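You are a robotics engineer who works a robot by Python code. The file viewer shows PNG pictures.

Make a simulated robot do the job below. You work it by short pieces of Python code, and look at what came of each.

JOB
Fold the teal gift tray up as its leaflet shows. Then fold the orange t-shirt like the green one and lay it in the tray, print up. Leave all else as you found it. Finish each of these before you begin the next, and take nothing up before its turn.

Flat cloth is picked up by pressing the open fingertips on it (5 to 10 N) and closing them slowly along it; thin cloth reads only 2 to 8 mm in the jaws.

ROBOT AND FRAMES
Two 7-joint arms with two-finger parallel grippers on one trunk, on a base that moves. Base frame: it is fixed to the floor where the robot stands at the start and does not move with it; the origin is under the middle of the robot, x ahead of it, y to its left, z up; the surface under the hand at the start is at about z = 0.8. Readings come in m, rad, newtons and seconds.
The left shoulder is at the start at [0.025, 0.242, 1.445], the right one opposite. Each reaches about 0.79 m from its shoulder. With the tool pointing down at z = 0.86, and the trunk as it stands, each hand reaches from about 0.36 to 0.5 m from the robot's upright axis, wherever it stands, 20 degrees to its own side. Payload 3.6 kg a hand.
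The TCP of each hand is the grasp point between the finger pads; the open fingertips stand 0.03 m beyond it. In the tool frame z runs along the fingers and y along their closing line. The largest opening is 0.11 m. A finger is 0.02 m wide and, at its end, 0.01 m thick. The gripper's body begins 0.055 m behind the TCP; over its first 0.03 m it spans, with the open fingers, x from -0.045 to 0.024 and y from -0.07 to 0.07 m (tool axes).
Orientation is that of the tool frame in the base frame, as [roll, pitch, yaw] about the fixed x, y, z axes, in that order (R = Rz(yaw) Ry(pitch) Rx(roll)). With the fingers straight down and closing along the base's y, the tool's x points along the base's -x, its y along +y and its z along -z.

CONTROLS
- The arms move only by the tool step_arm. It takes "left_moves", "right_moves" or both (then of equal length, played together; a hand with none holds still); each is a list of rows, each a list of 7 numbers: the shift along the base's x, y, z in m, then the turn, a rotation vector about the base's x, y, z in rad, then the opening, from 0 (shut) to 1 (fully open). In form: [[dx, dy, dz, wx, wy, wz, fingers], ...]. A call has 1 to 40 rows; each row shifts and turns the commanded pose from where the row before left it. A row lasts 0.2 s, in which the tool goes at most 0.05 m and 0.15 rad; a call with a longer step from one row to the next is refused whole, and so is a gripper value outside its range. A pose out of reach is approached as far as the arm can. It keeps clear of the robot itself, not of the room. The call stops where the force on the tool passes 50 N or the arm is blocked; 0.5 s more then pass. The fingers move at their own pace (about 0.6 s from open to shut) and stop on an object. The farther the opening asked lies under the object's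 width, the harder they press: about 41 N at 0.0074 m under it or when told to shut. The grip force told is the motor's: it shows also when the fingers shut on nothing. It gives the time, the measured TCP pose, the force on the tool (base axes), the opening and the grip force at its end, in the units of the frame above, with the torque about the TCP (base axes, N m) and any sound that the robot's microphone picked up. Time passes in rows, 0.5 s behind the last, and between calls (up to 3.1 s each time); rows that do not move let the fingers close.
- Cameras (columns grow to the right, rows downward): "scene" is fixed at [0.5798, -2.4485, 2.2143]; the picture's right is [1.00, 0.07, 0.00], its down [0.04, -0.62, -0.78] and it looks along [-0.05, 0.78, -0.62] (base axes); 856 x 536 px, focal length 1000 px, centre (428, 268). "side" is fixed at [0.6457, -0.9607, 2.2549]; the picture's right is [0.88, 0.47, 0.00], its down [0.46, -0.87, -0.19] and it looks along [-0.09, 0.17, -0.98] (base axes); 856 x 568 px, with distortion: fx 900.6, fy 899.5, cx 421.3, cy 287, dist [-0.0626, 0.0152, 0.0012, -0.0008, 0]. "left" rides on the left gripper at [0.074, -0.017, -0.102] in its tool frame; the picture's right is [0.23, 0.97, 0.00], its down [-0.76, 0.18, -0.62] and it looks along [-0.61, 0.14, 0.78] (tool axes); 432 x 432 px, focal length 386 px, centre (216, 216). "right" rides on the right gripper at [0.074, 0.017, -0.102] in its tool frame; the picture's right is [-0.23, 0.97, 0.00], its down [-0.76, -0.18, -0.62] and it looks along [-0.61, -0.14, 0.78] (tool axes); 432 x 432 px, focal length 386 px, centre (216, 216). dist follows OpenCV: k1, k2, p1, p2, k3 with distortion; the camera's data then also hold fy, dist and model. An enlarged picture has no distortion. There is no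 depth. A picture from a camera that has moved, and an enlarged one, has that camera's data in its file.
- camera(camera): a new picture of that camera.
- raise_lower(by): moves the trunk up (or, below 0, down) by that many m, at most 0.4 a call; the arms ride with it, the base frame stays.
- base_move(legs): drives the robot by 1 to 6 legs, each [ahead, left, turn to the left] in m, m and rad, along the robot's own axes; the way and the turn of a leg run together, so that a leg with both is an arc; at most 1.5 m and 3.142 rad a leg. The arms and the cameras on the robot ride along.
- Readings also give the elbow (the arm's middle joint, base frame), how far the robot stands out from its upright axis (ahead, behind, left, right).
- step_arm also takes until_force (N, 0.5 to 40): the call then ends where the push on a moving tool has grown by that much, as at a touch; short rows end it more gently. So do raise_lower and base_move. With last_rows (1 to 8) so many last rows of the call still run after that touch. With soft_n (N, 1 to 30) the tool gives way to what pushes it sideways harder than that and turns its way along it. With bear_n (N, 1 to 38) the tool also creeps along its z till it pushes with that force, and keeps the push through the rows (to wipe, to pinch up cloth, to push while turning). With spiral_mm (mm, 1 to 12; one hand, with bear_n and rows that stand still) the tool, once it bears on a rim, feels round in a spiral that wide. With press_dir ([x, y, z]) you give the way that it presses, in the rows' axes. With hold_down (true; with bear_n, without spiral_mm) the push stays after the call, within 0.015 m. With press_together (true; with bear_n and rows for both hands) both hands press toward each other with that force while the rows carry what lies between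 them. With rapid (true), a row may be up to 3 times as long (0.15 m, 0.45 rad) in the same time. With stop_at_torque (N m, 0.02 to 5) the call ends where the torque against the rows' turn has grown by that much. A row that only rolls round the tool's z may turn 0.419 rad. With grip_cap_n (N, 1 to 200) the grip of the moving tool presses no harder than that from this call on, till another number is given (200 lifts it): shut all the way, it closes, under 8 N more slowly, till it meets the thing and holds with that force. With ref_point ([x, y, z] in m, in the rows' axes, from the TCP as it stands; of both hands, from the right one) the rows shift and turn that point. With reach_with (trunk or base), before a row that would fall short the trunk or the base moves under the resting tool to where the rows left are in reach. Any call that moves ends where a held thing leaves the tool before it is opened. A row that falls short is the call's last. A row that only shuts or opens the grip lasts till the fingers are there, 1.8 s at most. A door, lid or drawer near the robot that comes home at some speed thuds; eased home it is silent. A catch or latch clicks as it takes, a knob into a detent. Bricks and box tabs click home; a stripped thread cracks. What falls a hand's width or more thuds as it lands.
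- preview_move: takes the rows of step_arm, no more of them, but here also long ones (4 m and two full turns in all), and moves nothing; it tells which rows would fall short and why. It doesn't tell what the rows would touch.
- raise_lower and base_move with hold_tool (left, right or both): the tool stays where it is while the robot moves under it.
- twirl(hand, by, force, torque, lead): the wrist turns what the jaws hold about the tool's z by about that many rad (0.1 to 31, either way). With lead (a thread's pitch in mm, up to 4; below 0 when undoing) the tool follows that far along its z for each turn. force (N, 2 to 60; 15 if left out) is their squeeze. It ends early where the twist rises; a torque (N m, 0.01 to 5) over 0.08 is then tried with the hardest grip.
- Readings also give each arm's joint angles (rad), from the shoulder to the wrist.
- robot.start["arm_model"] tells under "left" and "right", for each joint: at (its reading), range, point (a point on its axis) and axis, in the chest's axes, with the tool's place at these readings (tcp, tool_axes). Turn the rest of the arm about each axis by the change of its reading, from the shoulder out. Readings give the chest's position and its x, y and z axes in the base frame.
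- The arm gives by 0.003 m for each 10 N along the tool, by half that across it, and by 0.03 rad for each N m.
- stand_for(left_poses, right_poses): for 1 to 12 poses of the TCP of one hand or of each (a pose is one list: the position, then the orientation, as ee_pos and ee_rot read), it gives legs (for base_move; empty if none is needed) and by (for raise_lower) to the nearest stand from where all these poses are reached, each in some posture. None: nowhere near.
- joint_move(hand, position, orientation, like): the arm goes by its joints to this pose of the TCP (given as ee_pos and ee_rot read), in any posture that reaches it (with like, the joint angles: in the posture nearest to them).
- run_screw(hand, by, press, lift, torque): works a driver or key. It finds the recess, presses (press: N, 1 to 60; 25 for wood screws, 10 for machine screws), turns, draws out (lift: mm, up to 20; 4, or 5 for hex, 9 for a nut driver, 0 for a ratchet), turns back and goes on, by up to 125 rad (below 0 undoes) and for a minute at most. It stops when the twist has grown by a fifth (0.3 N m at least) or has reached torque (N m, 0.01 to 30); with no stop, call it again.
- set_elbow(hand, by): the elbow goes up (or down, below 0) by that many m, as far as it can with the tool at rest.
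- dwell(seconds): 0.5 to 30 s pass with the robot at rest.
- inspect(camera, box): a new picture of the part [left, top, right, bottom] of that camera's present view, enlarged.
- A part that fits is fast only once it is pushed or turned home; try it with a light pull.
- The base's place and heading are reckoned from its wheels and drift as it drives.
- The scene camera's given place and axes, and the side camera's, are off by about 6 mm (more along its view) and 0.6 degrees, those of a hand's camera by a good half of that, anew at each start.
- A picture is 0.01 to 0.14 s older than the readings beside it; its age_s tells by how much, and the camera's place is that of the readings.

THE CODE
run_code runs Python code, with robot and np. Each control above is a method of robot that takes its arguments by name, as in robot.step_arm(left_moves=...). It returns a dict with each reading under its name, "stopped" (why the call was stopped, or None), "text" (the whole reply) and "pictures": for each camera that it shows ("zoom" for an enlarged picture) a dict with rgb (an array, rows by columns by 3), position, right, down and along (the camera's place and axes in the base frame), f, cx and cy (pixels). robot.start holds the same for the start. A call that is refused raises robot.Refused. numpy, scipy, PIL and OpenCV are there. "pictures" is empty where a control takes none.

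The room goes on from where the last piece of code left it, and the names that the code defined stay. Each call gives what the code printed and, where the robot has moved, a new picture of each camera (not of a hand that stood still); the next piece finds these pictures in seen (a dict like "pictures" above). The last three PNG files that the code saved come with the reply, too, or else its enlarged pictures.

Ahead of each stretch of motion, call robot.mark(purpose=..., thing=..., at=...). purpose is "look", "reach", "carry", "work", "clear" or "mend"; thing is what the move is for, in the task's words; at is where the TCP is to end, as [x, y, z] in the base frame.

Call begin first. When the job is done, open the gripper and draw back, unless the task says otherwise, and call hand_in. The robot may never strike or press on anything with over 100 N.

Request:
begin()

```text
The code runs in /workdir/runs/start0.
clock: 0.0
left_ee_pos: [0.2813, -0.0275, 0.9408]
left_ee_rot: [3.136, -0.002, 3.134]
left_ft_force: [0.0, 0.0, 0.0]
left_ft_torque: [0.0, 0.0, 0.0]
left_grip_width: 0.1101
left_grip_force: 0.0
left_joint angles: [0.18, -0.086, -0.871, 1.457, 0.733, -2.0, 1.531]
left_elbow: [0.0939, 0.1929, 1.143]
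right_ee_pos: [0.1673, -0.6772, 1.1189]
right_ee_rot: [3.14, -0.003, -3.141]
right_ft_force: [0.0, 0.0, 0.0]
right_ft_torque: [0.0, 0.0, 0.0]
right_grip_width: 0.1101
right_grip_force: 0.1
right_joint angles: [-0.386, 2.03, -0.944, 1.506, -0.511, 0.604, 1.997]
right_elbow: [0.086, -0.532, 1.5459]
trunk travel left (down, up): [-0.558, 0.205]
robot x, y, heading: [-0.0009, 0.0026, 0.001]
stands out: [0.34, 0.27, 0.3, 0.75]
chest position: [0.005, -0.0005, 1.4452]
chest axes: [[0.9999, 0.0, -0.0134], [0.0, 1.0, 0.0003], [0.0134, -0.0003, 0.9999]]
at 0 s; pictures: scene, right, left, side
```

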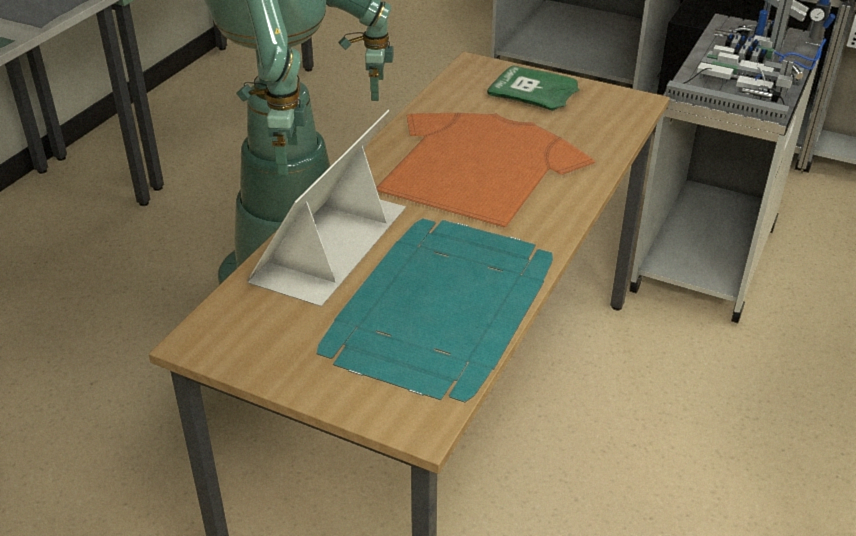

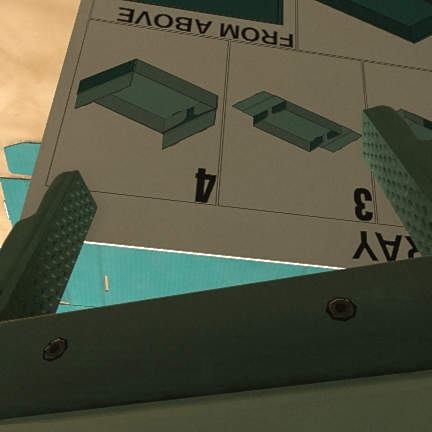

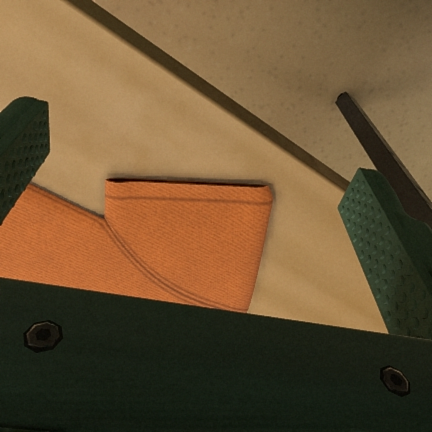

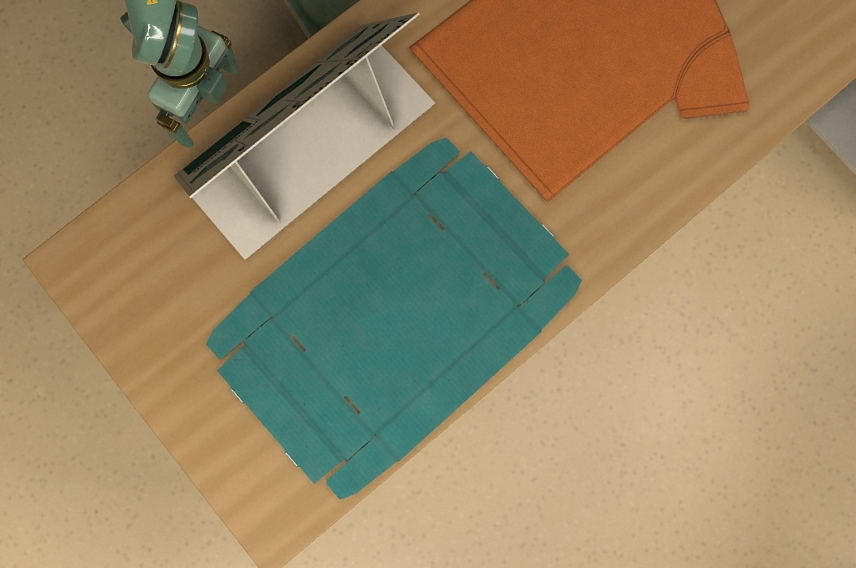

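```python
import numpy as np, json
from PIL import Image
print(robot.start.keys())
for k,v in robot.start.items():
    if k not in('pictures','text'): print(k, v)
for k,p in robot.start['pictures'].items():
    print(k,{a:b for a,b in p.items() if a!='rgb'})
print([m for m in dir(robot) if not m.startswith('_')])
r=robot.inspect(camera='scene',box=[470,50,600,130])
Image.fromarray(r['pictures']['zoom']['rgb']).save('a.png')
r=robot.inspect(camera='side',box=[160,0,450,270])
Image.fromarray(r['pictures']['zoom']['rgb']).save('b.png')
r=robot.inspect(camera='side',box=[190,120,600,510])
Image.fromarray(r['pictures']['zoom']['rgb']).save('c.png')
print({a:b for a,b in r['pictures']['zoom'].items() if a!='rgb'}, r['pictures']['zoom']['rgb'].shape)
```

```text
dict_keys(['stopped', 'text', 'clock', 'left_ee_pos', 'left_ee_rot', 'left_ft_force', 'left_ft_torque', 'left_grip_width', 'left_grip_force', 'left_joint angles', 'left_elbow', 'right_ee_pos', 'right_ee_rot', 'right_ft_force', 'right_ft_torque', 'right_grip_width', 'right_grip_force', 'right_joint angles', 'right_elbow', 'trunk travel left (down, up)', 'robot x, y, heading', 'stands out', 'chest position', 'chest axes', 'pictures', 'arm_model'])
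stopped None
clock 0.0
left_ee_pos [0.2813, -0.0275, 0.9408]
left_ee_rot [3.136, -0.002, 3.134]
left_ft_force [0.0, 0.0, 0.0]
left_ft_torque [0.0, 0.0, 0.0]
left_grip_width 0.1101
left_grip_force 0.0
left_joint angles [0.18, -0.086, -0.871, 1.457, 0.733, -2.0, 1.531]
left_elbow [0.0939, 0.1929, 1.143]
right_ee_pos [0.1673, -0.6772, 1.1189]
right_ee_rot [3.14, -0.003, -3.141]
right_ft_force [0.0, 0.0, 0.0]
right_ft_torque [0.0, 0.0, 0.0]
right_grip_width 0.1101
right_grip_force 0.1
right_joint angles [-0.386, 2.03, -0.944, 1.506, -0.511, 0.604, 1.997]
right_elbow [0.086, -0.532, 1.5459]
trunk travel left (down, up) [-0.558, 0.205]
robot x, y, heading [-0.0009, 0.0026, 0.001]
stands out [0.34, 0.27, 0.3, 0.75]
chest position [0.005, -0.0005, 1.4452]
chest axes [[0.9999, 0.0, -0.0134], [0.0, 1.0, 0.0003], [0.0134, -0.0003, 0.9999]]
arm_model {'left': {'at': [0.17959, -0.08552, -0.8704, 1.45683, 0.73234, -2.00102, 1.52996], 'range': [[-1.15192, 2.96706], [-0.40143, 2.56563], [-2.56563, 2.56563], [0.03491, 2.51327], [-2.86234, 2.86234], [-2.86234, 2.86234], [-3.00197, 3.00197]], 'point': [[0.0197, 0.1741, 0.0002], [0.0197, 0.2421, 0.0002], [0.0364, 0.2341, -0.0916], [0.0935, 0.1932, -0.3004], [0.1554, 0.1226, -0.3232], [0.2805, -0.0275, -0.3101], [0.2812, -0.0273, -0.365]], 'axis': [[0.0, -1.0, 0.0003], [0.9839, 0.0001, 0.1789], [-0.1782, 0.0858, 0.9802], [-0.7621, -0.6422, -0.0824], [-0.6387, 0.7665, -0.0672], [-0.8717, -0.0309, 0.4891], [-0.0126, -0.0044, 0.9999]], 'slides': [False, False, False, False, False, False, False], 'tcp': [0.2829, -0.0267, -0.5], 'tool_axes': [[-0.9999, 0.0076, -0.0126], [0.0075, 1.0, 0.0045], [0.0126, 0.0044, -0.9999]]}, 'right': {'at': [-0.38572, 2.02912, -0.94405, 1.50639, -0.51138, 0.60319, 1.99701], 'range': [[-1.15192, 2.96706], [-0.40143, 2.56563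], [-2.56563, 2.56563], [0.03491, 2.51327], [-2.86234, 2.86234], [-2.86234, 2.86234], [-3.00197, 3.00197]], 'point': [[0.0197, -0.1732, 0.0003], [0.0197, -0.2413, 0.0003], [0.0353, -0.3252, 0.0387], [0.0795, -0.5315, 0.1023], [0.1097, -0.5952, 0.0362], [0.1646, -0.6766, -0.1333], [0.1651, -0.6766, -0.1883]], 'axis': [[0.0, -1.0, 0.0003], [-0.9266, 0.0001, 0.376], [0.1664, -0.8966, 0.4103], [0.9483, 0.2596, 0.1828], [0.2805, -0.4156, -0.8652], [0.7934, 0.3576, -0.4926], [0.0094, 0.0003, -1.0]], 'slides': [False, False, False, False, False, False, False], 'tcp': [0.1664, -0.6765, -0.3233], 'tool_axes': [[-1.0, 0.0006, -0.0094], [0.0006, 1.0, 0.0004], [0.0094, 0.0003, -1.0]]}}
scene {'position': array([ 0.5798, -2.4485,  2.2143]), 'right': array([0.9976, 0.0689, 0.    ]), 'down': array([ 0.0427, -0.6187, -0.7845]), 'along': array([-0.0541,  0.7826, -0.6202]), 'f': 1000.2, 'cx': 428.0, 'cy': 268.0, 'age_s': 0.059}
right {'position': array([ 0.0929, -0.6608,  1.2213]), 'right': array([ 2.277e-01,  9.737e-01, -4.000e-04]), 'down': array([ 0.764 , -0.1784,  0.62  ]), 'along': array([ 0.6036, -0.1414, -0.7846]), 'f': 386.0, 'cx': 216.0, 'cy': 216.0, 'age_s': 0.042}
left {'position': array([ 0.2076, -0.0446,  1.042 ]), 'right': array([-0.2196,  0.9755,  0.0046]), 'down': array([0.7635, 0.1689, 0.6234]), 'along': array([ 0.6074,  0.1404, -0.7819]), 'f': 386.0, 'cx': 216.0, 'cy': 216.0, 'age_s': 0.038}
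side {'position': array([ 0.6457, -0.9607,  2.2549]), 'right': array([0.8838, 0.4678, 0.    ]), 'down': array([ 0.4593, -0.8676, -0.1906]), 'along': array([-0.0892,  0.1684, -0.9817]), 'f': 900.6, 'cx': 421.3, 'cy': 287.0, 'fy': 899.5, 'dist': array([-0.0626,  0.0152,  0.0012, -0.0008,  0.    ]), 'model': 'radial', 'age_s': 0.061}
['Refused', 'start']
{'position': array([ 0.6457, -0.9607,  2.2549]), 'right': array([0.8838, 0.4678, 0.    ]), 'down': array([ 0.4593, -0.8676, -0.1906]), 'along': array([-0.0892,  0.1684, -0.9817]), 'f': 1302.8, 'cx': 466.1, 'cy': 243.4, 'age_s': 0.061} (569, 856, 3)
at 0 s; pictures: a.png, b.png, c.png
```

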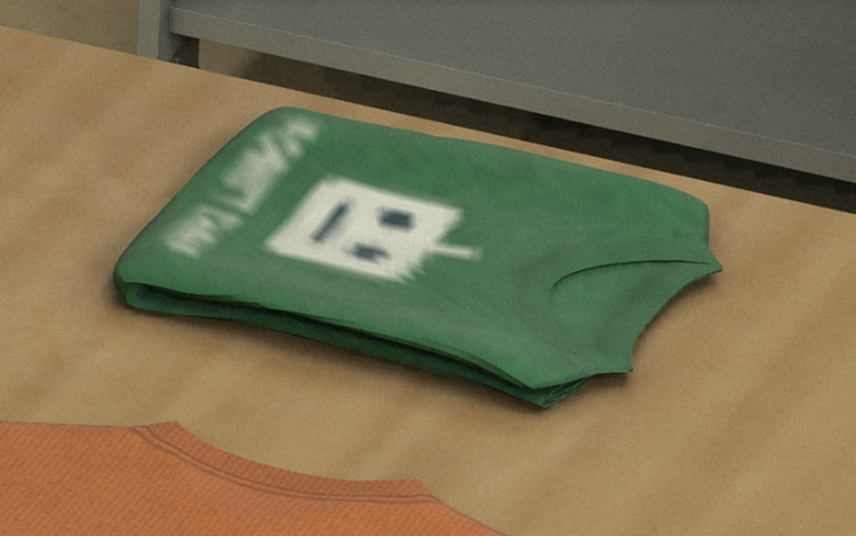

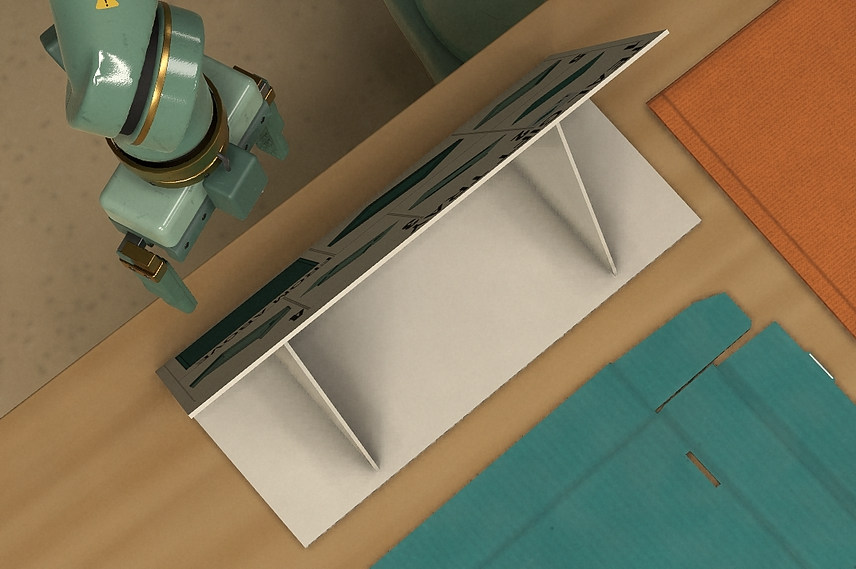

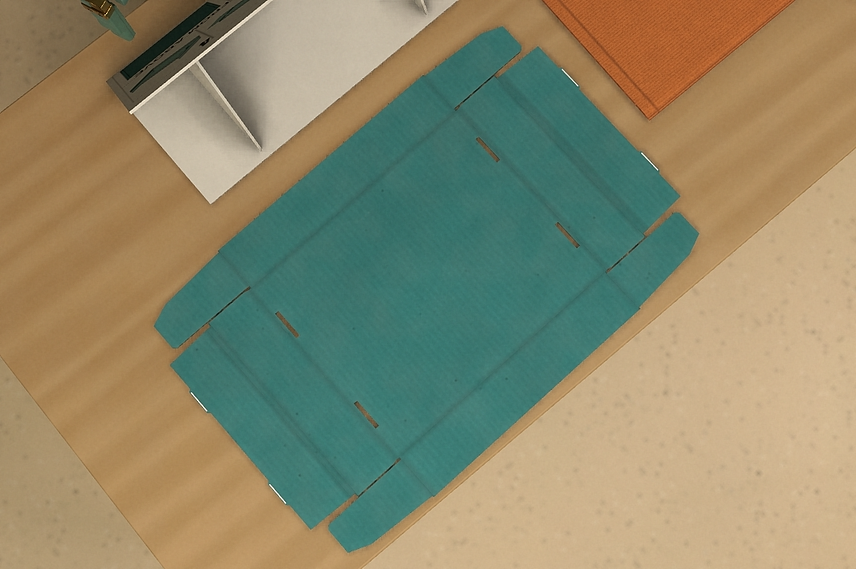

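```python
import cv2
from scipy.spatial.transform import Rotation as Rot
def camR(p):
    R=np.array([p['right'],p['down'],p['along']],float)
    u,s,vt=np.linalg.svd(R); return u@vt
def proj(p,P):
    P=np.asarray(P,float); c=(P-np.asarray(p['position']))@camR(p).T
    x=c[...,0]/c[...,2]; y=c[...,1]/c[...,2]
    if 'dist' in p and p['dist'] is not None:
        k1,k2,p1,p2,k3=p['dist']; r2=x*x+y*y; f=1+k1*r2+k2*r2*r2+k3*r2**3
        x,y=x*f+2*p1*x*y+p2*(r2+2*x*x), y*f+p1*(r2+2*y*y)+2*p2*x*y
    return np.stack([x*p['f']+p['cx'],y*p.get('fy',p['f'])+p['cy']],-1)
def ray(p,uv):
    x=(uv[0]-p['cx'])/p['f']; y=(uv[1]-p['cy'])/p.get('fy',p['f'])
    if 'dist' in p and p['dist'] is not None:
        K=np.eye(3); x,y=cv2.undistortPoints(np.array([[[x,y]]],float),K,np.array(p['dist'],float))[0,0]
    d=np.array([x,y,1.])@camR(p); return np.asarray(p['position'],float),d/np.linalg.norm(d)
def onz(p,uv,z=0.8):
    o,d=ray(p,uv); return o+d*(z-o[2])/d[2]
def tri(obs):
    A=np.zeros((3,3));b=np.zeros(3)
    for p,uv in obs:
        o,d=ray(p,uv); M=np.eye(3)-np.outer(d,d);A+=M;b+=M@o
    X=np.linalg.solve(A,b)
    return X,[round(float(np.linalg.norm(np.cross(X-ray(p,uv)[0],ray(p,uv)[1]))),4) for p,uv in obs]
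def rect(p,O,ex,ey,w,h,res):
    # O top-left; ex picture right, ey picture down
    u,v=np.meshgrid(np.arange(int(w/res))*res,np.arange(int(h/res))*res)
    P=np.asarray(O)+u[...,None]*np.asarray(ex)+v[...,None]*np.asarray(ey)
    m=proj(p,P).astype(np.float32)
    return cv2.remap(p['rgb'],m[...,0],m[...,1],cv2.INTER_CUBIC)
def zoom(cam,box):
    return robot.inspect(camera=cam,box=[int(b) for b in box])['pictures']['zoom']
def save(a,n): Image.fromarray(a).save(n)
S0=robot.start['pictures']; sc,sd=S0['scene'],S0['side']
np.set_printoptions(precision=4,suppress=True,linewidth=160)
print('table corner', tri([(sc,(150,356)),(sd,(23,259))]))
for n,a,b in [('leaf top R',(388,111),(419,13)),('leaf top L',(297,203),(191,197)),('base',(322,304),(245,259)),('base2',(405,206),(435,103)),('shirt hem',(507,225),(549,200)),('shirt hem2',(377,190),(410,47)),('sleeve',(594,161),(749,109)),('sleeve2',(561,173),(682,118)),('tray',(442,399),(316,484)),('tray',(334,365),(218,370)),('tray',(535,245),(568,255)),('tray',(441,221),(472,152))]:
    print(n,tri([(sc,a),(sd,b)]))
for uv in [(150,356),(438,466),(668,98),(464,53)]: print(onz(sc,uv,0.8))
```

```text
table corner (array([-0.1009, -0.9807,  0.7889]), [0.0028, 0.0028])
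leaf top R (array([ 0.3435, -0.3957,  1.051 ]), [0.0006, 0.0006])
leaf top L (array([ 0.1964, -0.7921,  1.0564]), [0.0018, 0.0018])
base (array([ 0.2338, -0.8061,  0.8003]), [0.0009, 0.0009])
base2 (array([ 0.3821, -0.4126,  0.7941]), [0.0002, 0.0002])
shirt hem (array([ 0.6343, -0.4772,  0.7953]), [0.0009, 0.0009])
shirt hem2 (array([ 0.2991, -0.3394,  0.7906]), [0.0049, 0.0049])
sleeve (array([ 0.867 , -0.161 ,  0.7886]), [0.0029, 0.0029])
sleeve2 (array([ 0.7729, -0.2355,  0.7945]), [0.0008, 0.0008])
tray (array([ 0.5134, -1.0704,  0.796 ]), [0.0013, 0.0013])
tray (array([ 0.2856, -0.9867,  0.7933]), [0.0009, 0.0009])
tray (array([ 0.7029, -0.5463,  0.79  ]), [0.0009, 0.0009])
tray (array([ 0.4764, -0.459 ,  0.7858]), [0.0022, 0.0022])
[-0.0925 -0.9935  0.8   ]
[ 0.5148 -1.2433  0.8   ]
[1.097  0.1785 0.8   ]
[0.4941 0.427  0.8   ]
at 0 s; pictures: none, as the robot has not moved
```

```python
th=np.radians(-22.4); EX=np.array([np.cos(th),np.sin(th),0]); EY=np.array([-np.sin(th),np.cos(th),0]); EZ=np.array([0,0,1.])
ZT=0.793
def T2B(a,b,z=0): return EX*a+EY*b+EZ*z
def B2T(P): P=np.asarray(P); return np.array([P@EX,P@EY,P[2]])
for uv in [(150,356),(438,466),(668,98),(464,53)]: print(B2T(onz(sc,uv,ZT)))
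# picture: right = -EY, down = -EX (seen from robot)
a=rect(sc,T2B(1.1,0.75,ZT),-EY,-EX,1.8,0.9,0.0015)
b=rect(sd,T2B(1.1,0.75,ZT),-EY,-EX,1.8,0.9,0.0015)
save(np.vstack([a,b]),'a.png')
# leaflet
TR=np.array([0.3435,-0.3957,1.053]);TL=np.array([0.1964,-0.7921,1.053])
print(B2T(TR),B2T(TL))
z=zoom('side',[170,5,425,205])
for uv in [(175,177),(191,197),(419,13)]: print(B2T(onz(sd,uv,ZT)))
print(B2T(onz(sc,(250,281),ZT)))
save(z['rgb'],'b.png')
save(cv2.resize(S0['right']['rgb'][::-1,::-1],None,fx=2,fy=2),'c.png')
```

```text
[ 0.2873 -0.9484  0.793 ]
[ 0.9472 -0.9479  0.793 ]
[0.9436 0.5961 0.793 ]
[0.2883 0.5961 0.793 ]
[ 0.4684 -0.2349  1.053 ] [ 0.4834 -0.6575  1.053 ]
[ 0.3296 -0.6613  0.793 ]
[ 0.3758 -0.6615  0.793 ]
[ 0.3616 -0.1478  0.793 ]
[ 0.3325 -0.6523  0.793 ]
at 0 s; pictures: a.png, b.png, c.png
```

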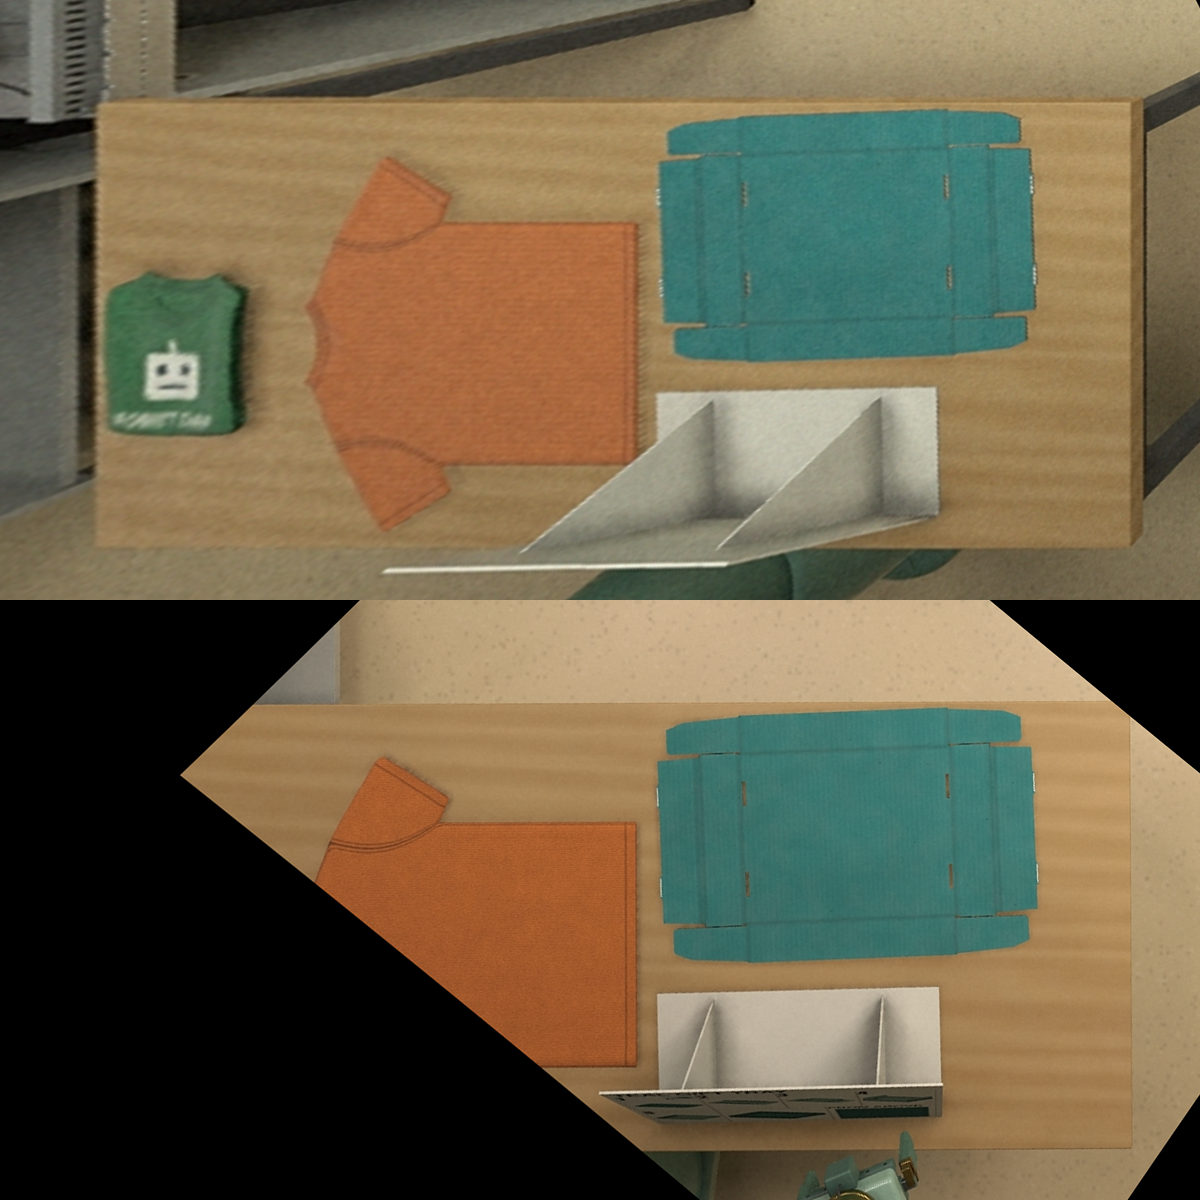

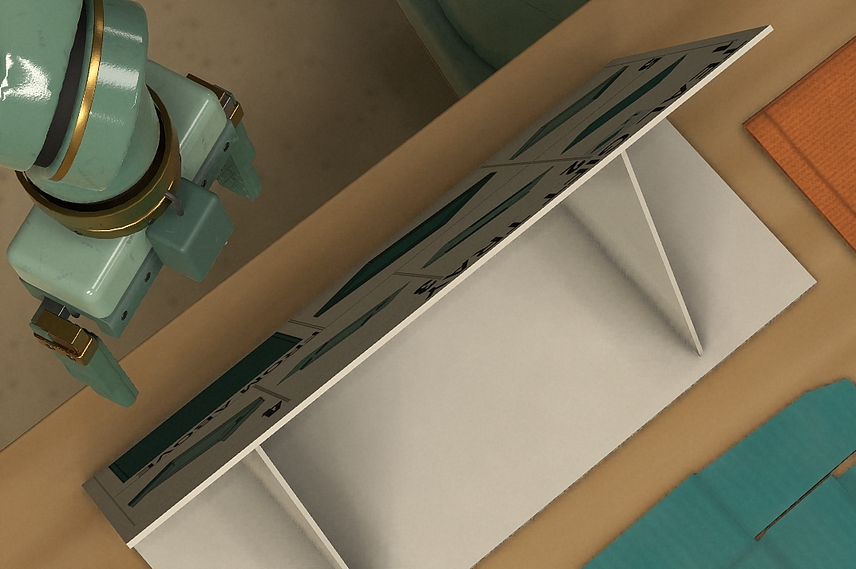

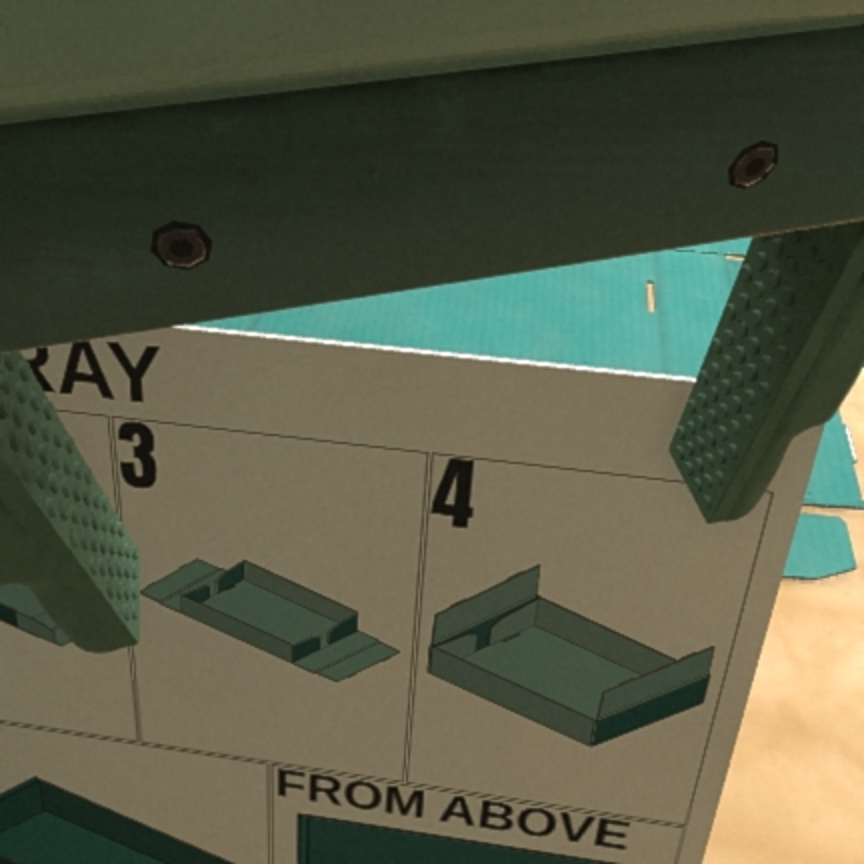

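```python
# leaflet plane fit in side-camera's own data
def mosaic(cam,O,ex,ey,w,h,res,tile=(142,94),pad=8):
    p=S0[cam]
    u,v=np.meshgrid(np.arange(int(w/res))*res,np.arange(int(h/res))*res)
    P=np.asarray(O)+u[...,None]*np.asarray(ex)+v[...,None]*np.asarray(ey)
    m=proj(p,P); out=np.zeros(P.shape,np.uint8); done=np.zeros(P.shape[:2],bool)
    H,W=p['rgb'].shape[:2]
    x0,y0=max(m[...,0].min(),0),max(m[...,1].min(),0); x1,y1=min(m[...,0].max(),W),min(m[...,1].max(),H)
    for x in np.arange(x0,x1,tile[0]-pad):
        for y in np.arange(y0,y1,tile[1]-pad):
            xx=min(x,W-tile[0]); yy=min(y,H-tile[1])
            sel=(m[...,0]>=xx)&(m[...,0]<xx+tile[0])&(m[...,1]>=yy)&(m[...,1]<yy+tile[1])&~done
            if not sel.any(): continue
            z=zoom(cam,[xx,yy,xx+tile[0],yy+tile[1]])
            mm=proj(z,P).astype(np.float32); h_,w_=z['rgb'].shape[:2]
            ok=(mm[...,0]>=1)&(mm[...,0]<w_-2)&(mm[...,1]>=1)&(mm[...,1]<h_-2)&~done
            im=cv2.remap(z['rgb'],mm[...,0],mm[...,1],cv2.INTER_LINEAR)
            out[ok]=im[ok]; done|=ok
    return out
TLp=onz(sd,(419,13),1.053); TRp=onz(sd,(191,196),1.053); BRp=onz(sd,(175,177),ZT+0.003)
ex=(TRp-TLp); ex/=np.linalg.norm(ex); ey=BRp-TRp; ey-=ex*(ex@ey); print(np.linalg.norm(ey)); ey/=np.linalg.norm(ey)
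a=mosaic('side',TLp-0.01*ex-0.01*ey,ex,ey,0.45,0.32,0.0004)
a=np.clip(a.astype(float)*1.8,0,255).astype(np.uint8)
save(a,'a.png')
b=rect(S0['right'],TLp-0.01*ex-0.01*ey,ex,ey,0.45,0.32,0.0004); save(b,'b.png')
```

```text
0.29665766589759013
at 0 s; pictures: a.png, b.png
```

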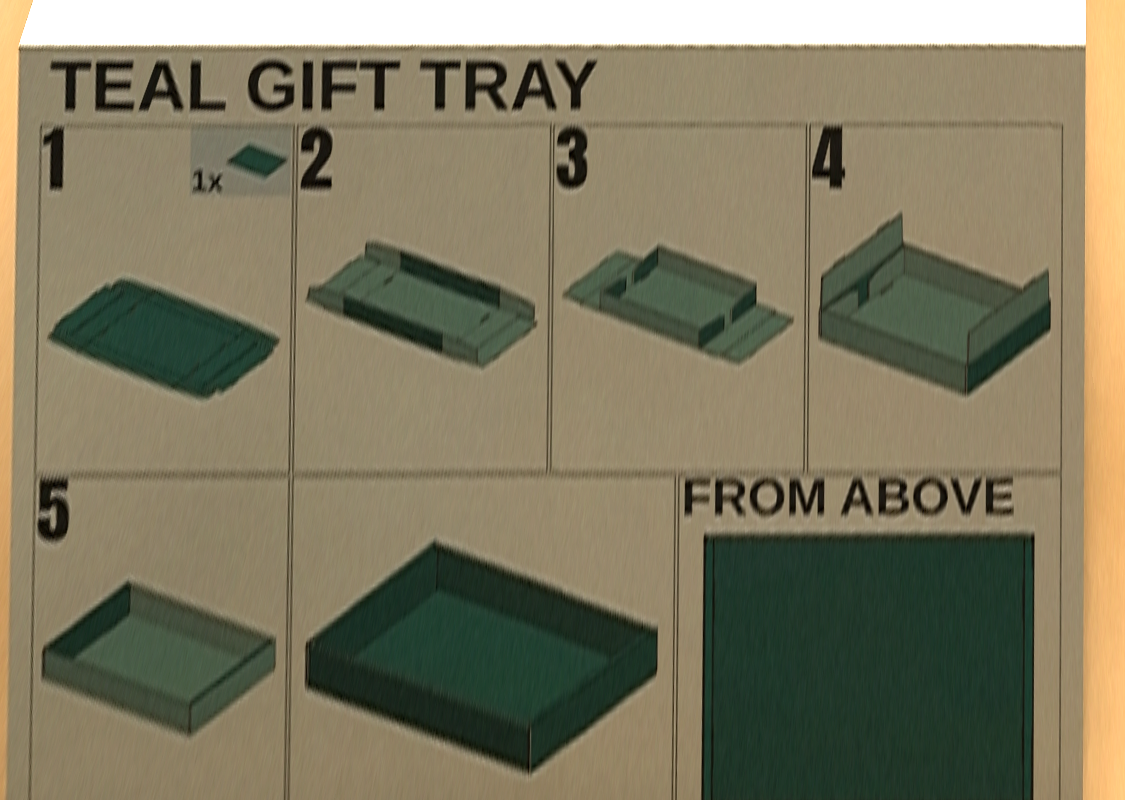

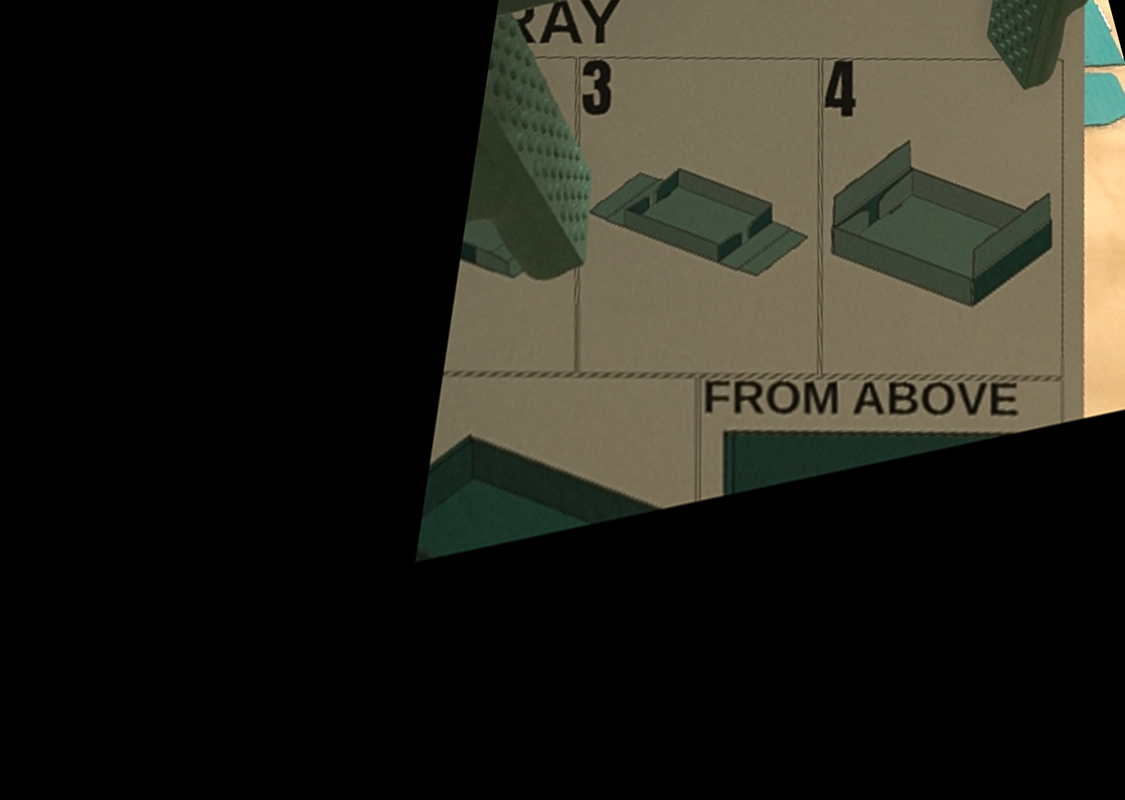

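```python
def grid(img,x0,y0,sx,sy,res,step=0.05,horiz='b'):
    # x0: coordinate at col 0, sx: sign
    img=img.copy();H,W=img.shape[:2]
    for k in np.arange(-3,3,step):
        c=int(round((k-x0)*sx/res))
        if 0<=c<W: cv2.line(img,(c,0),(c,10),(255,255,255),1); cv2.putText(img,'%.2f'%k,(c-16,24),0,0.4,(255,255,255),1)
        r=int(round((k-y0)*sy/res))
        if 0<=r<H: cv2.line(img,(0,r),(10,r),(255,255,255),1); cv2.putText(img,'%.2f'%k,(12,r+4),0,0.4,(255,255,255),1)
    return img
a=mosaic('side',T2B(0.97,-0.2,ZT+0.002),-EY,-EX,0.65,0.47,0.0005)
tray0=a
save(grid(a,-0.2,0.97,-1,-1,0.0005),'a.png')
b=mosaic('scene',T2B(0.92,0.62,ZT+0.002),-EY,-EX,0.88,0.66,0.0007)
save(grid(b,0.62,0.92,-1,-1,0.0007),'b.png')
```

```text
at 0 s; pictures: a.png, b.png
```

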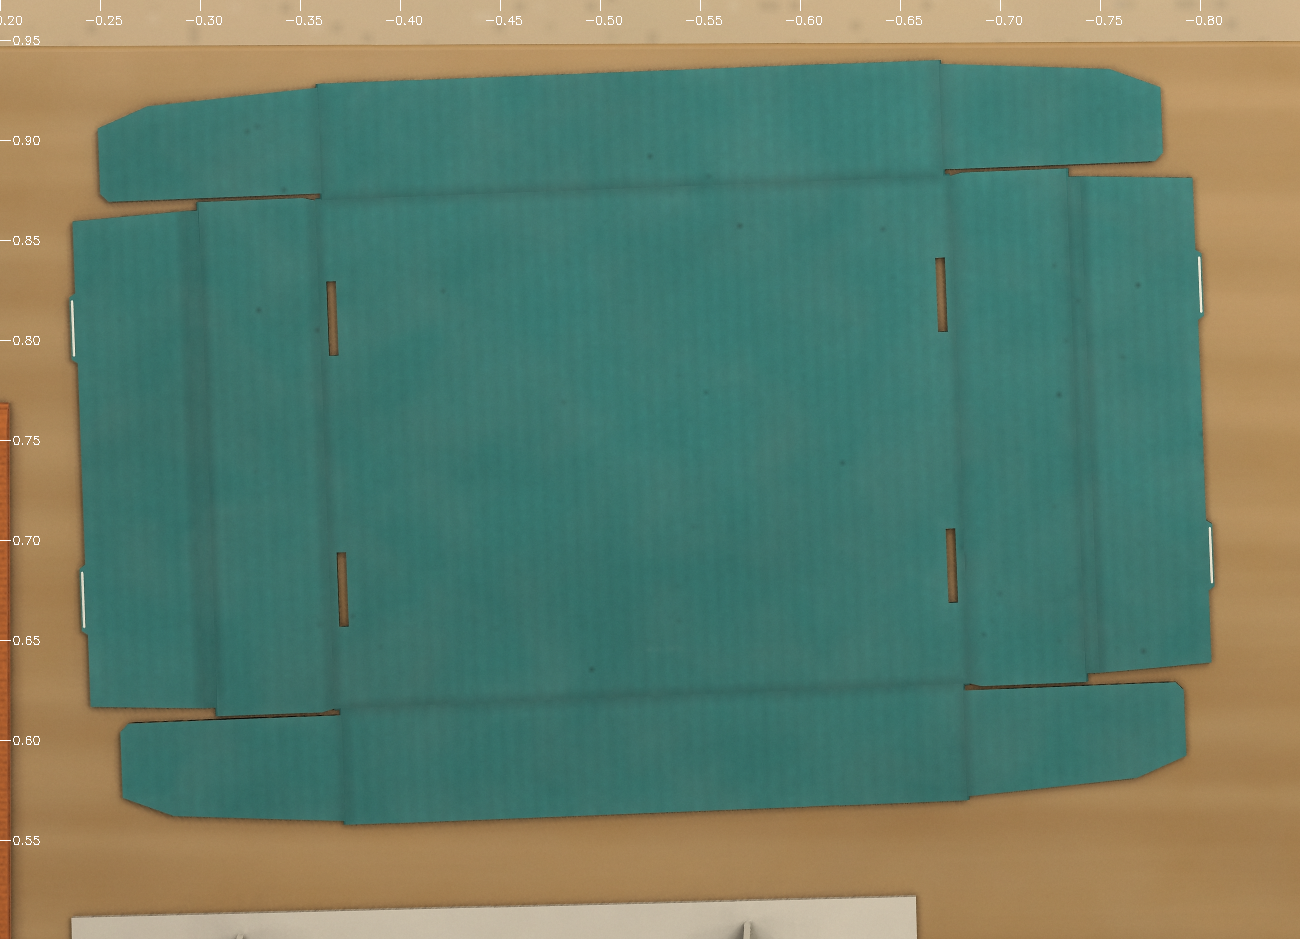

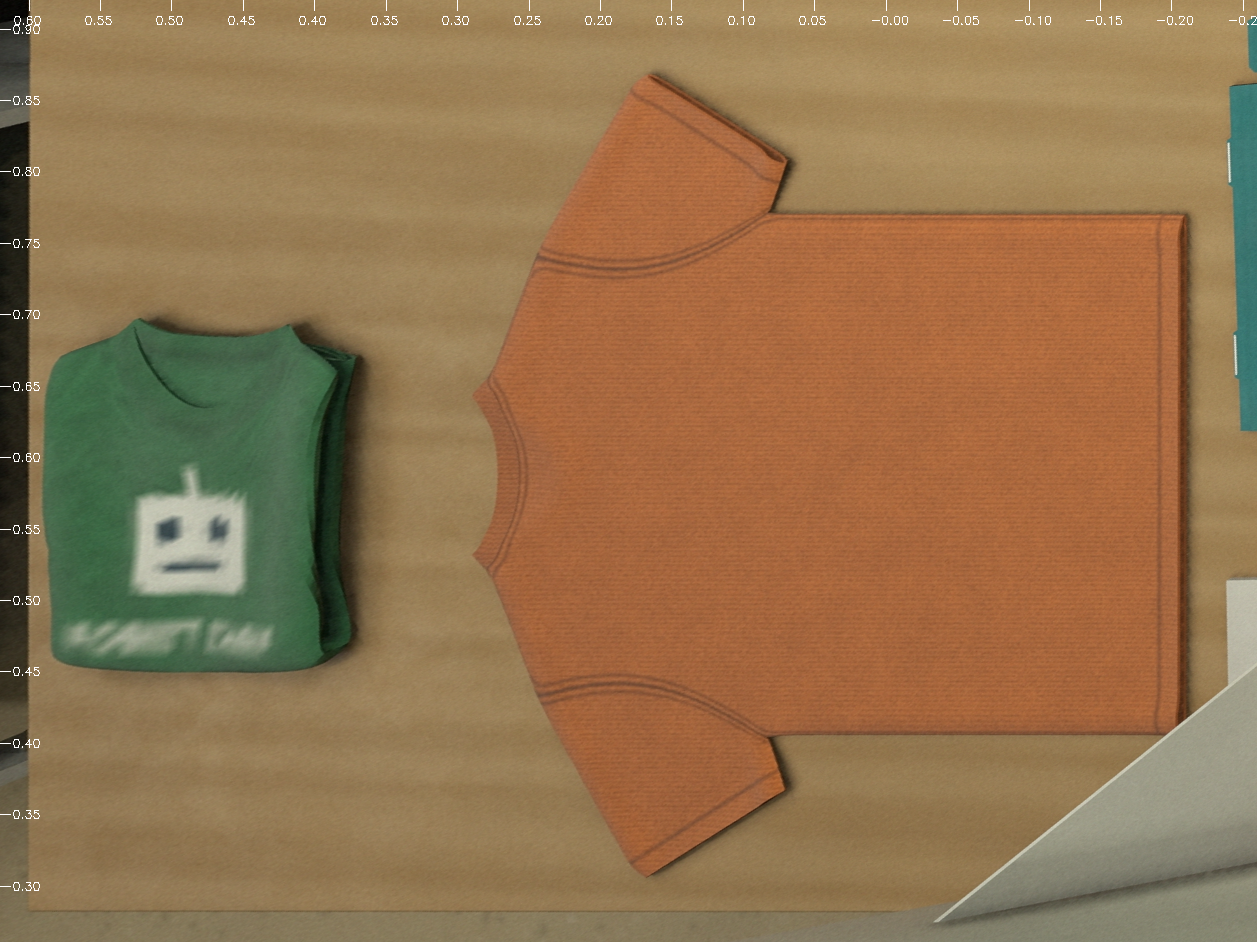

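```python
z=zoom('scene',[160,0,460,300]); save(z['rgb'],'a.png')
z=zoom('scene',[560,0,856,340]); save(z['rgb'],'b.png')
for n,uv in [('cab fl',(634,291)),('cab fr',(736,321)),('tableleg far',(617,308)),('tableleg',(213,535)),('base',(219,275)),('shelf',(497,57)),('rightcab',(812,168)),('leftdesk',(143,205)),('leftdesk',(156,189)),('leftdesk',(41,171)),('pic corner',(855,535)),('pic corner',(0,535)),('pic',(855,330)),('pic',(0,300)),('pic',(428,535))]:
    print(n,B2T(onz(sc,uv,0)))
print('cab top',tri([(sc,(783,140)),(sd,(807,125))]), B2T(onz(sd,(807,125),0.05)))
for zz in (0.7,0.75,0.8,0.85,0.9): print(zz,B2T(onz(sc,(783,133),zz)),B2T(onz(sc,(668,103),zz)))
z=zoom('scene',[300,200,570,420]); save(z['rgb'],'c.png')
```

```text
cab fl [0.9232 0.6689 0.    ]
cab fr [1.276  0.6682 0.    ]
tableleg far [0.8985 0.5557 0.    ]
tableleg [ 0.2216 -0.8172  0.    ]
base [-0.4192  0.103   0.    ]
shelf [-0.2085  2.1006  0.    ]
rightcab [1.3395 1.754  0.    ]
leftdesk [-0.9397  0.3295  0.    ]
leftdesk [-0.9651  0.4409  0.    ]
leftdesk [-1.4678  0.3384  0.    ]
pic corner [ 1.7569 -0.0567  0.    ]
pic corner [-0.2877 -1.0695  0.    ]
pic [1.6393 0.7978 0.    ]
pic [-1.0115 -0.3434  0.    ]
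pic [ 0.7358 -0.5625  0.    ]
cab top (array([ 1.108 , -0.2857,  0.9669]), [0.1812, 0.1812]) [0.9464 0.6873 0.05  ]
0.7 [1.2709 0.7117 0.7   ] [0.918  0.7377 0.7   ]
0.75 [1.2774 0.6207 0.75  ] [0.9362 0.6459 0.75  ]
0.8 [1.284  0.5298 0.8   ] [0.9544 0.5541 0.8   ]
0.85 [1.2905 0.4388 0.85  ] [0.9726 0.4623 0.85  ]
0.9 [1.2971 0.3479 0.9   ] [0.9908 0.3705 0.9   ]
at 0 s; pictures: a.png, b.png, c.png
```

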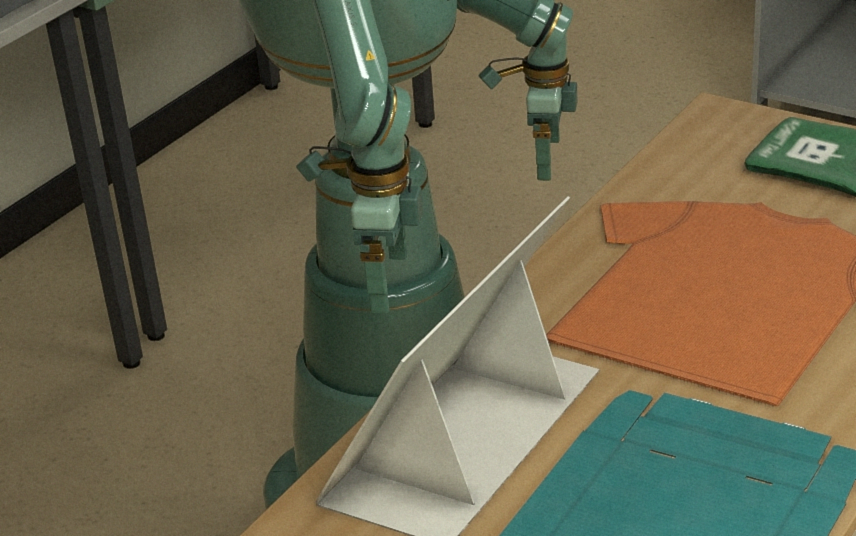

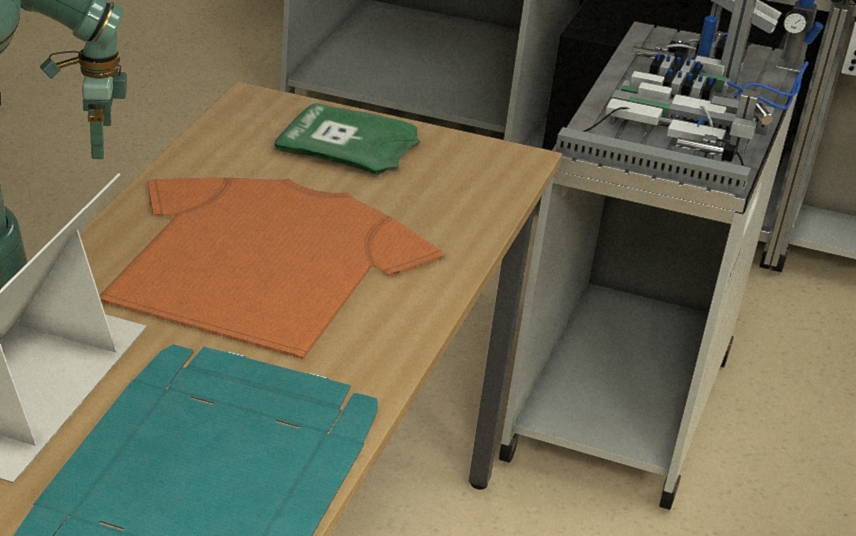

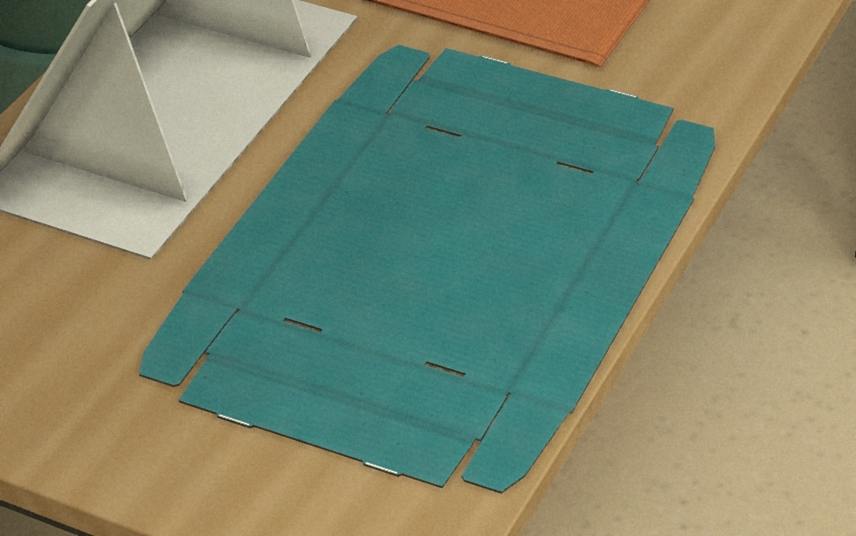

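```python
for x in (0.3,0.4,0.5,0.55,0.6,0.65,0.7,0.8,0.9):
    try:
        r=robot.stand_for(left_poses=[[x,0.2,0.825,np.pi,0,np.pi]])
        print(x,{k:v for k,v in r.items() if k not in('pictures',)})
    except Exception as e: print(x,e)
a=rect(sc,T2B(2.4,1.2,0),-EY,-EX,3.6,3.6,0.006); b=rect(sd,T2B(2.4,1.2,0),-EY,-EX,3.6,3.6,0.006)
save(np.hstack([grid(a,1.2,2.4,-1,-1,0.006,0.5),grid(b,1.2,2.4,-1,-1,0.006,0.5)]),'a.png')
```

```text
0.3 {'stopped': None, 'text': 'legs: []\nby: -0.1', 'legs': [], 'by': -0.1}
0.4 {'stopped': None, 'text': 'legs: []\nby: -0.2', 'legs': [], 'by': -0.2}
0.5 {'stopped': None, 'text': 'legs: []\nby: -0.3', 'legs': [], 'by': -0.3}
0.55 {'stopped': None, 'text': 'legs: []\nby: -0.3', 'legs': [], 'by': -0.3}
0.6 {'stopped': None, 'text': 'legs: []\nby: -0.4', 'legs': [], 'by': -0.4}
0.65 {'stopped': None, 'text': 'legs: []\nby: -0.5', 'legs': [], 'by': -0.5}
0.7 {'stopped': None, 'text': 'legs: [[0.15, 0.0, 0.0]]\nby: -0.3', 'legs': [[0.15, 0.0, 0.0]], 'by': -0.3}
0.8 {'stopped': None, 'text': 'legs: [[0.225, 0.0, 0.0], [0.0, 0.0, -0.262]]\nby: -0.3', 'legs': [[0.225, 0.0, 0.0], [0.0, 0.0, -0.262]], 'by': -0.3}
0.9 {'stopped': None, 'text': 'legs: [[0.225, 0.0, 0.0], [0.0, 0.0, -0.524]]\nby: -0.3', 'legs': [[0.225, 0.0, 0.0], [0.0, 0.0, -0.524]], 'by': -0.3}
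at 0 s; pictures: scene, side, a.png
```

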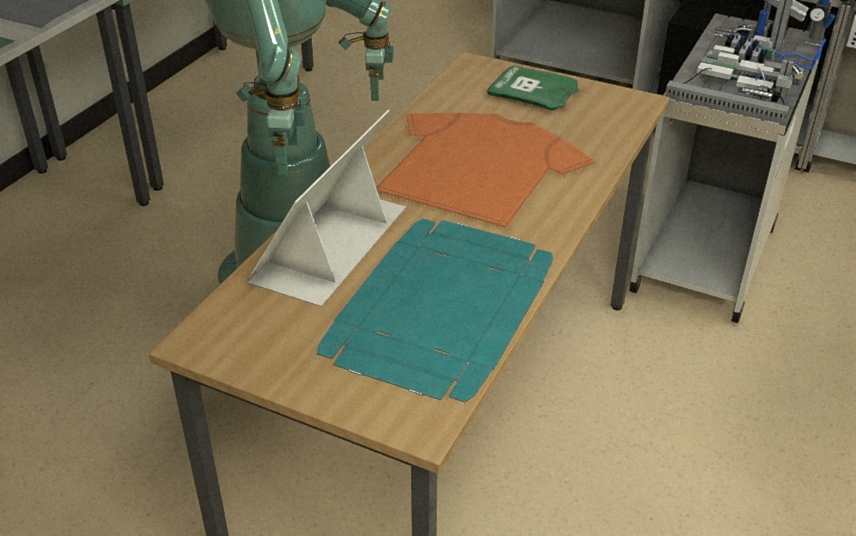

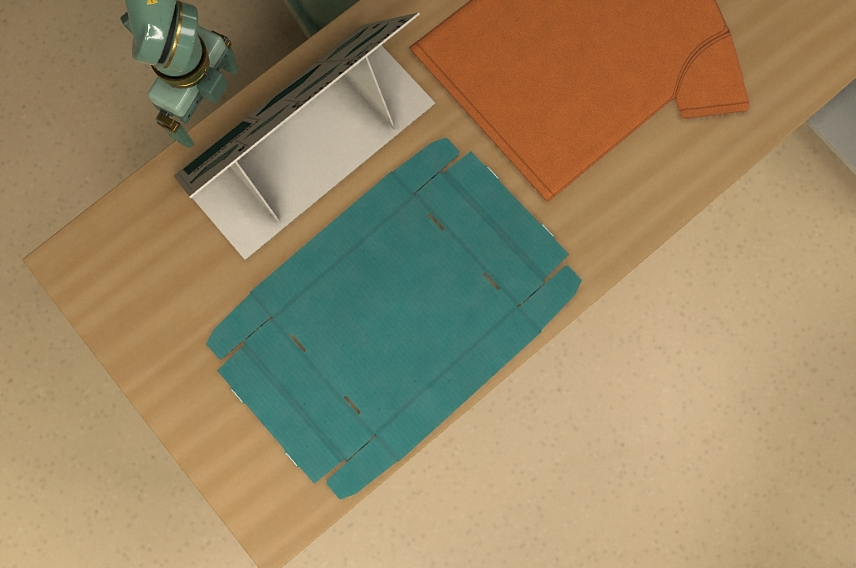

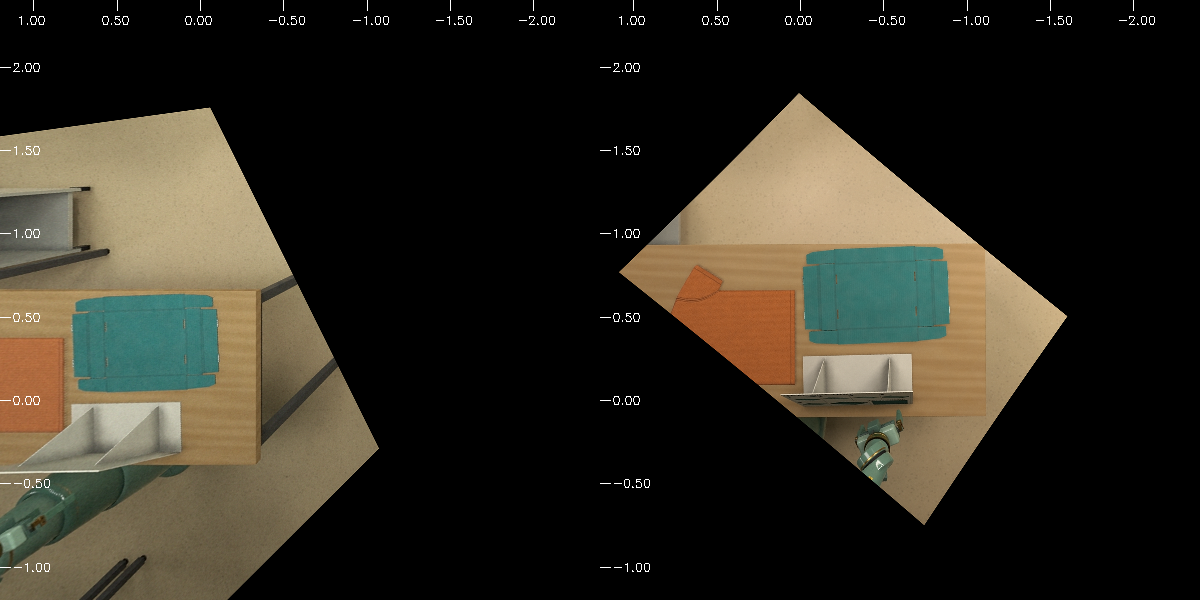

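```python
b=mosaic('scene',T2B(0.97,-0.2,ZT+0.002),-EY,-EX,0.65,0.47,0.0005)
save(grid(b,-0.2,0.97,-1,-1,0.0005),'a.png')
z=zoom('scene',[305,320,447,414]); z2=zoom('scene',[400,330,542,424]); save(np.vstack([z['rgb'],z2['rgb']]),'b.png')
z=zoom('scene',[130,0,430,300]); im=z['rgb'].copy()
for zz in np.arange(0,1.5,0.1):
    for rr,c in ((0.1,(255,255,0)),(0.2,(255,0,0)),(0.27,(0,0,255))):
        for s in (-1,1):
            q=proj(z,[s*rr*0.97,s*rr*0.23,zz]).astype(int); cv2.circle(im,tuple(map(int,q)),2,c,-1)
    q=proj(z,[0,0,zz]).astype(int); cv2.putText(im,'%.1f'%zz,tuple(map(int,q)),0,0.4,(255,255,255))
save(cv2.resize(im,None,fx=1.5,fy=1.5),'c.png')
```

```text
at 0 s; pictures: a.png, b.png, c.png
```

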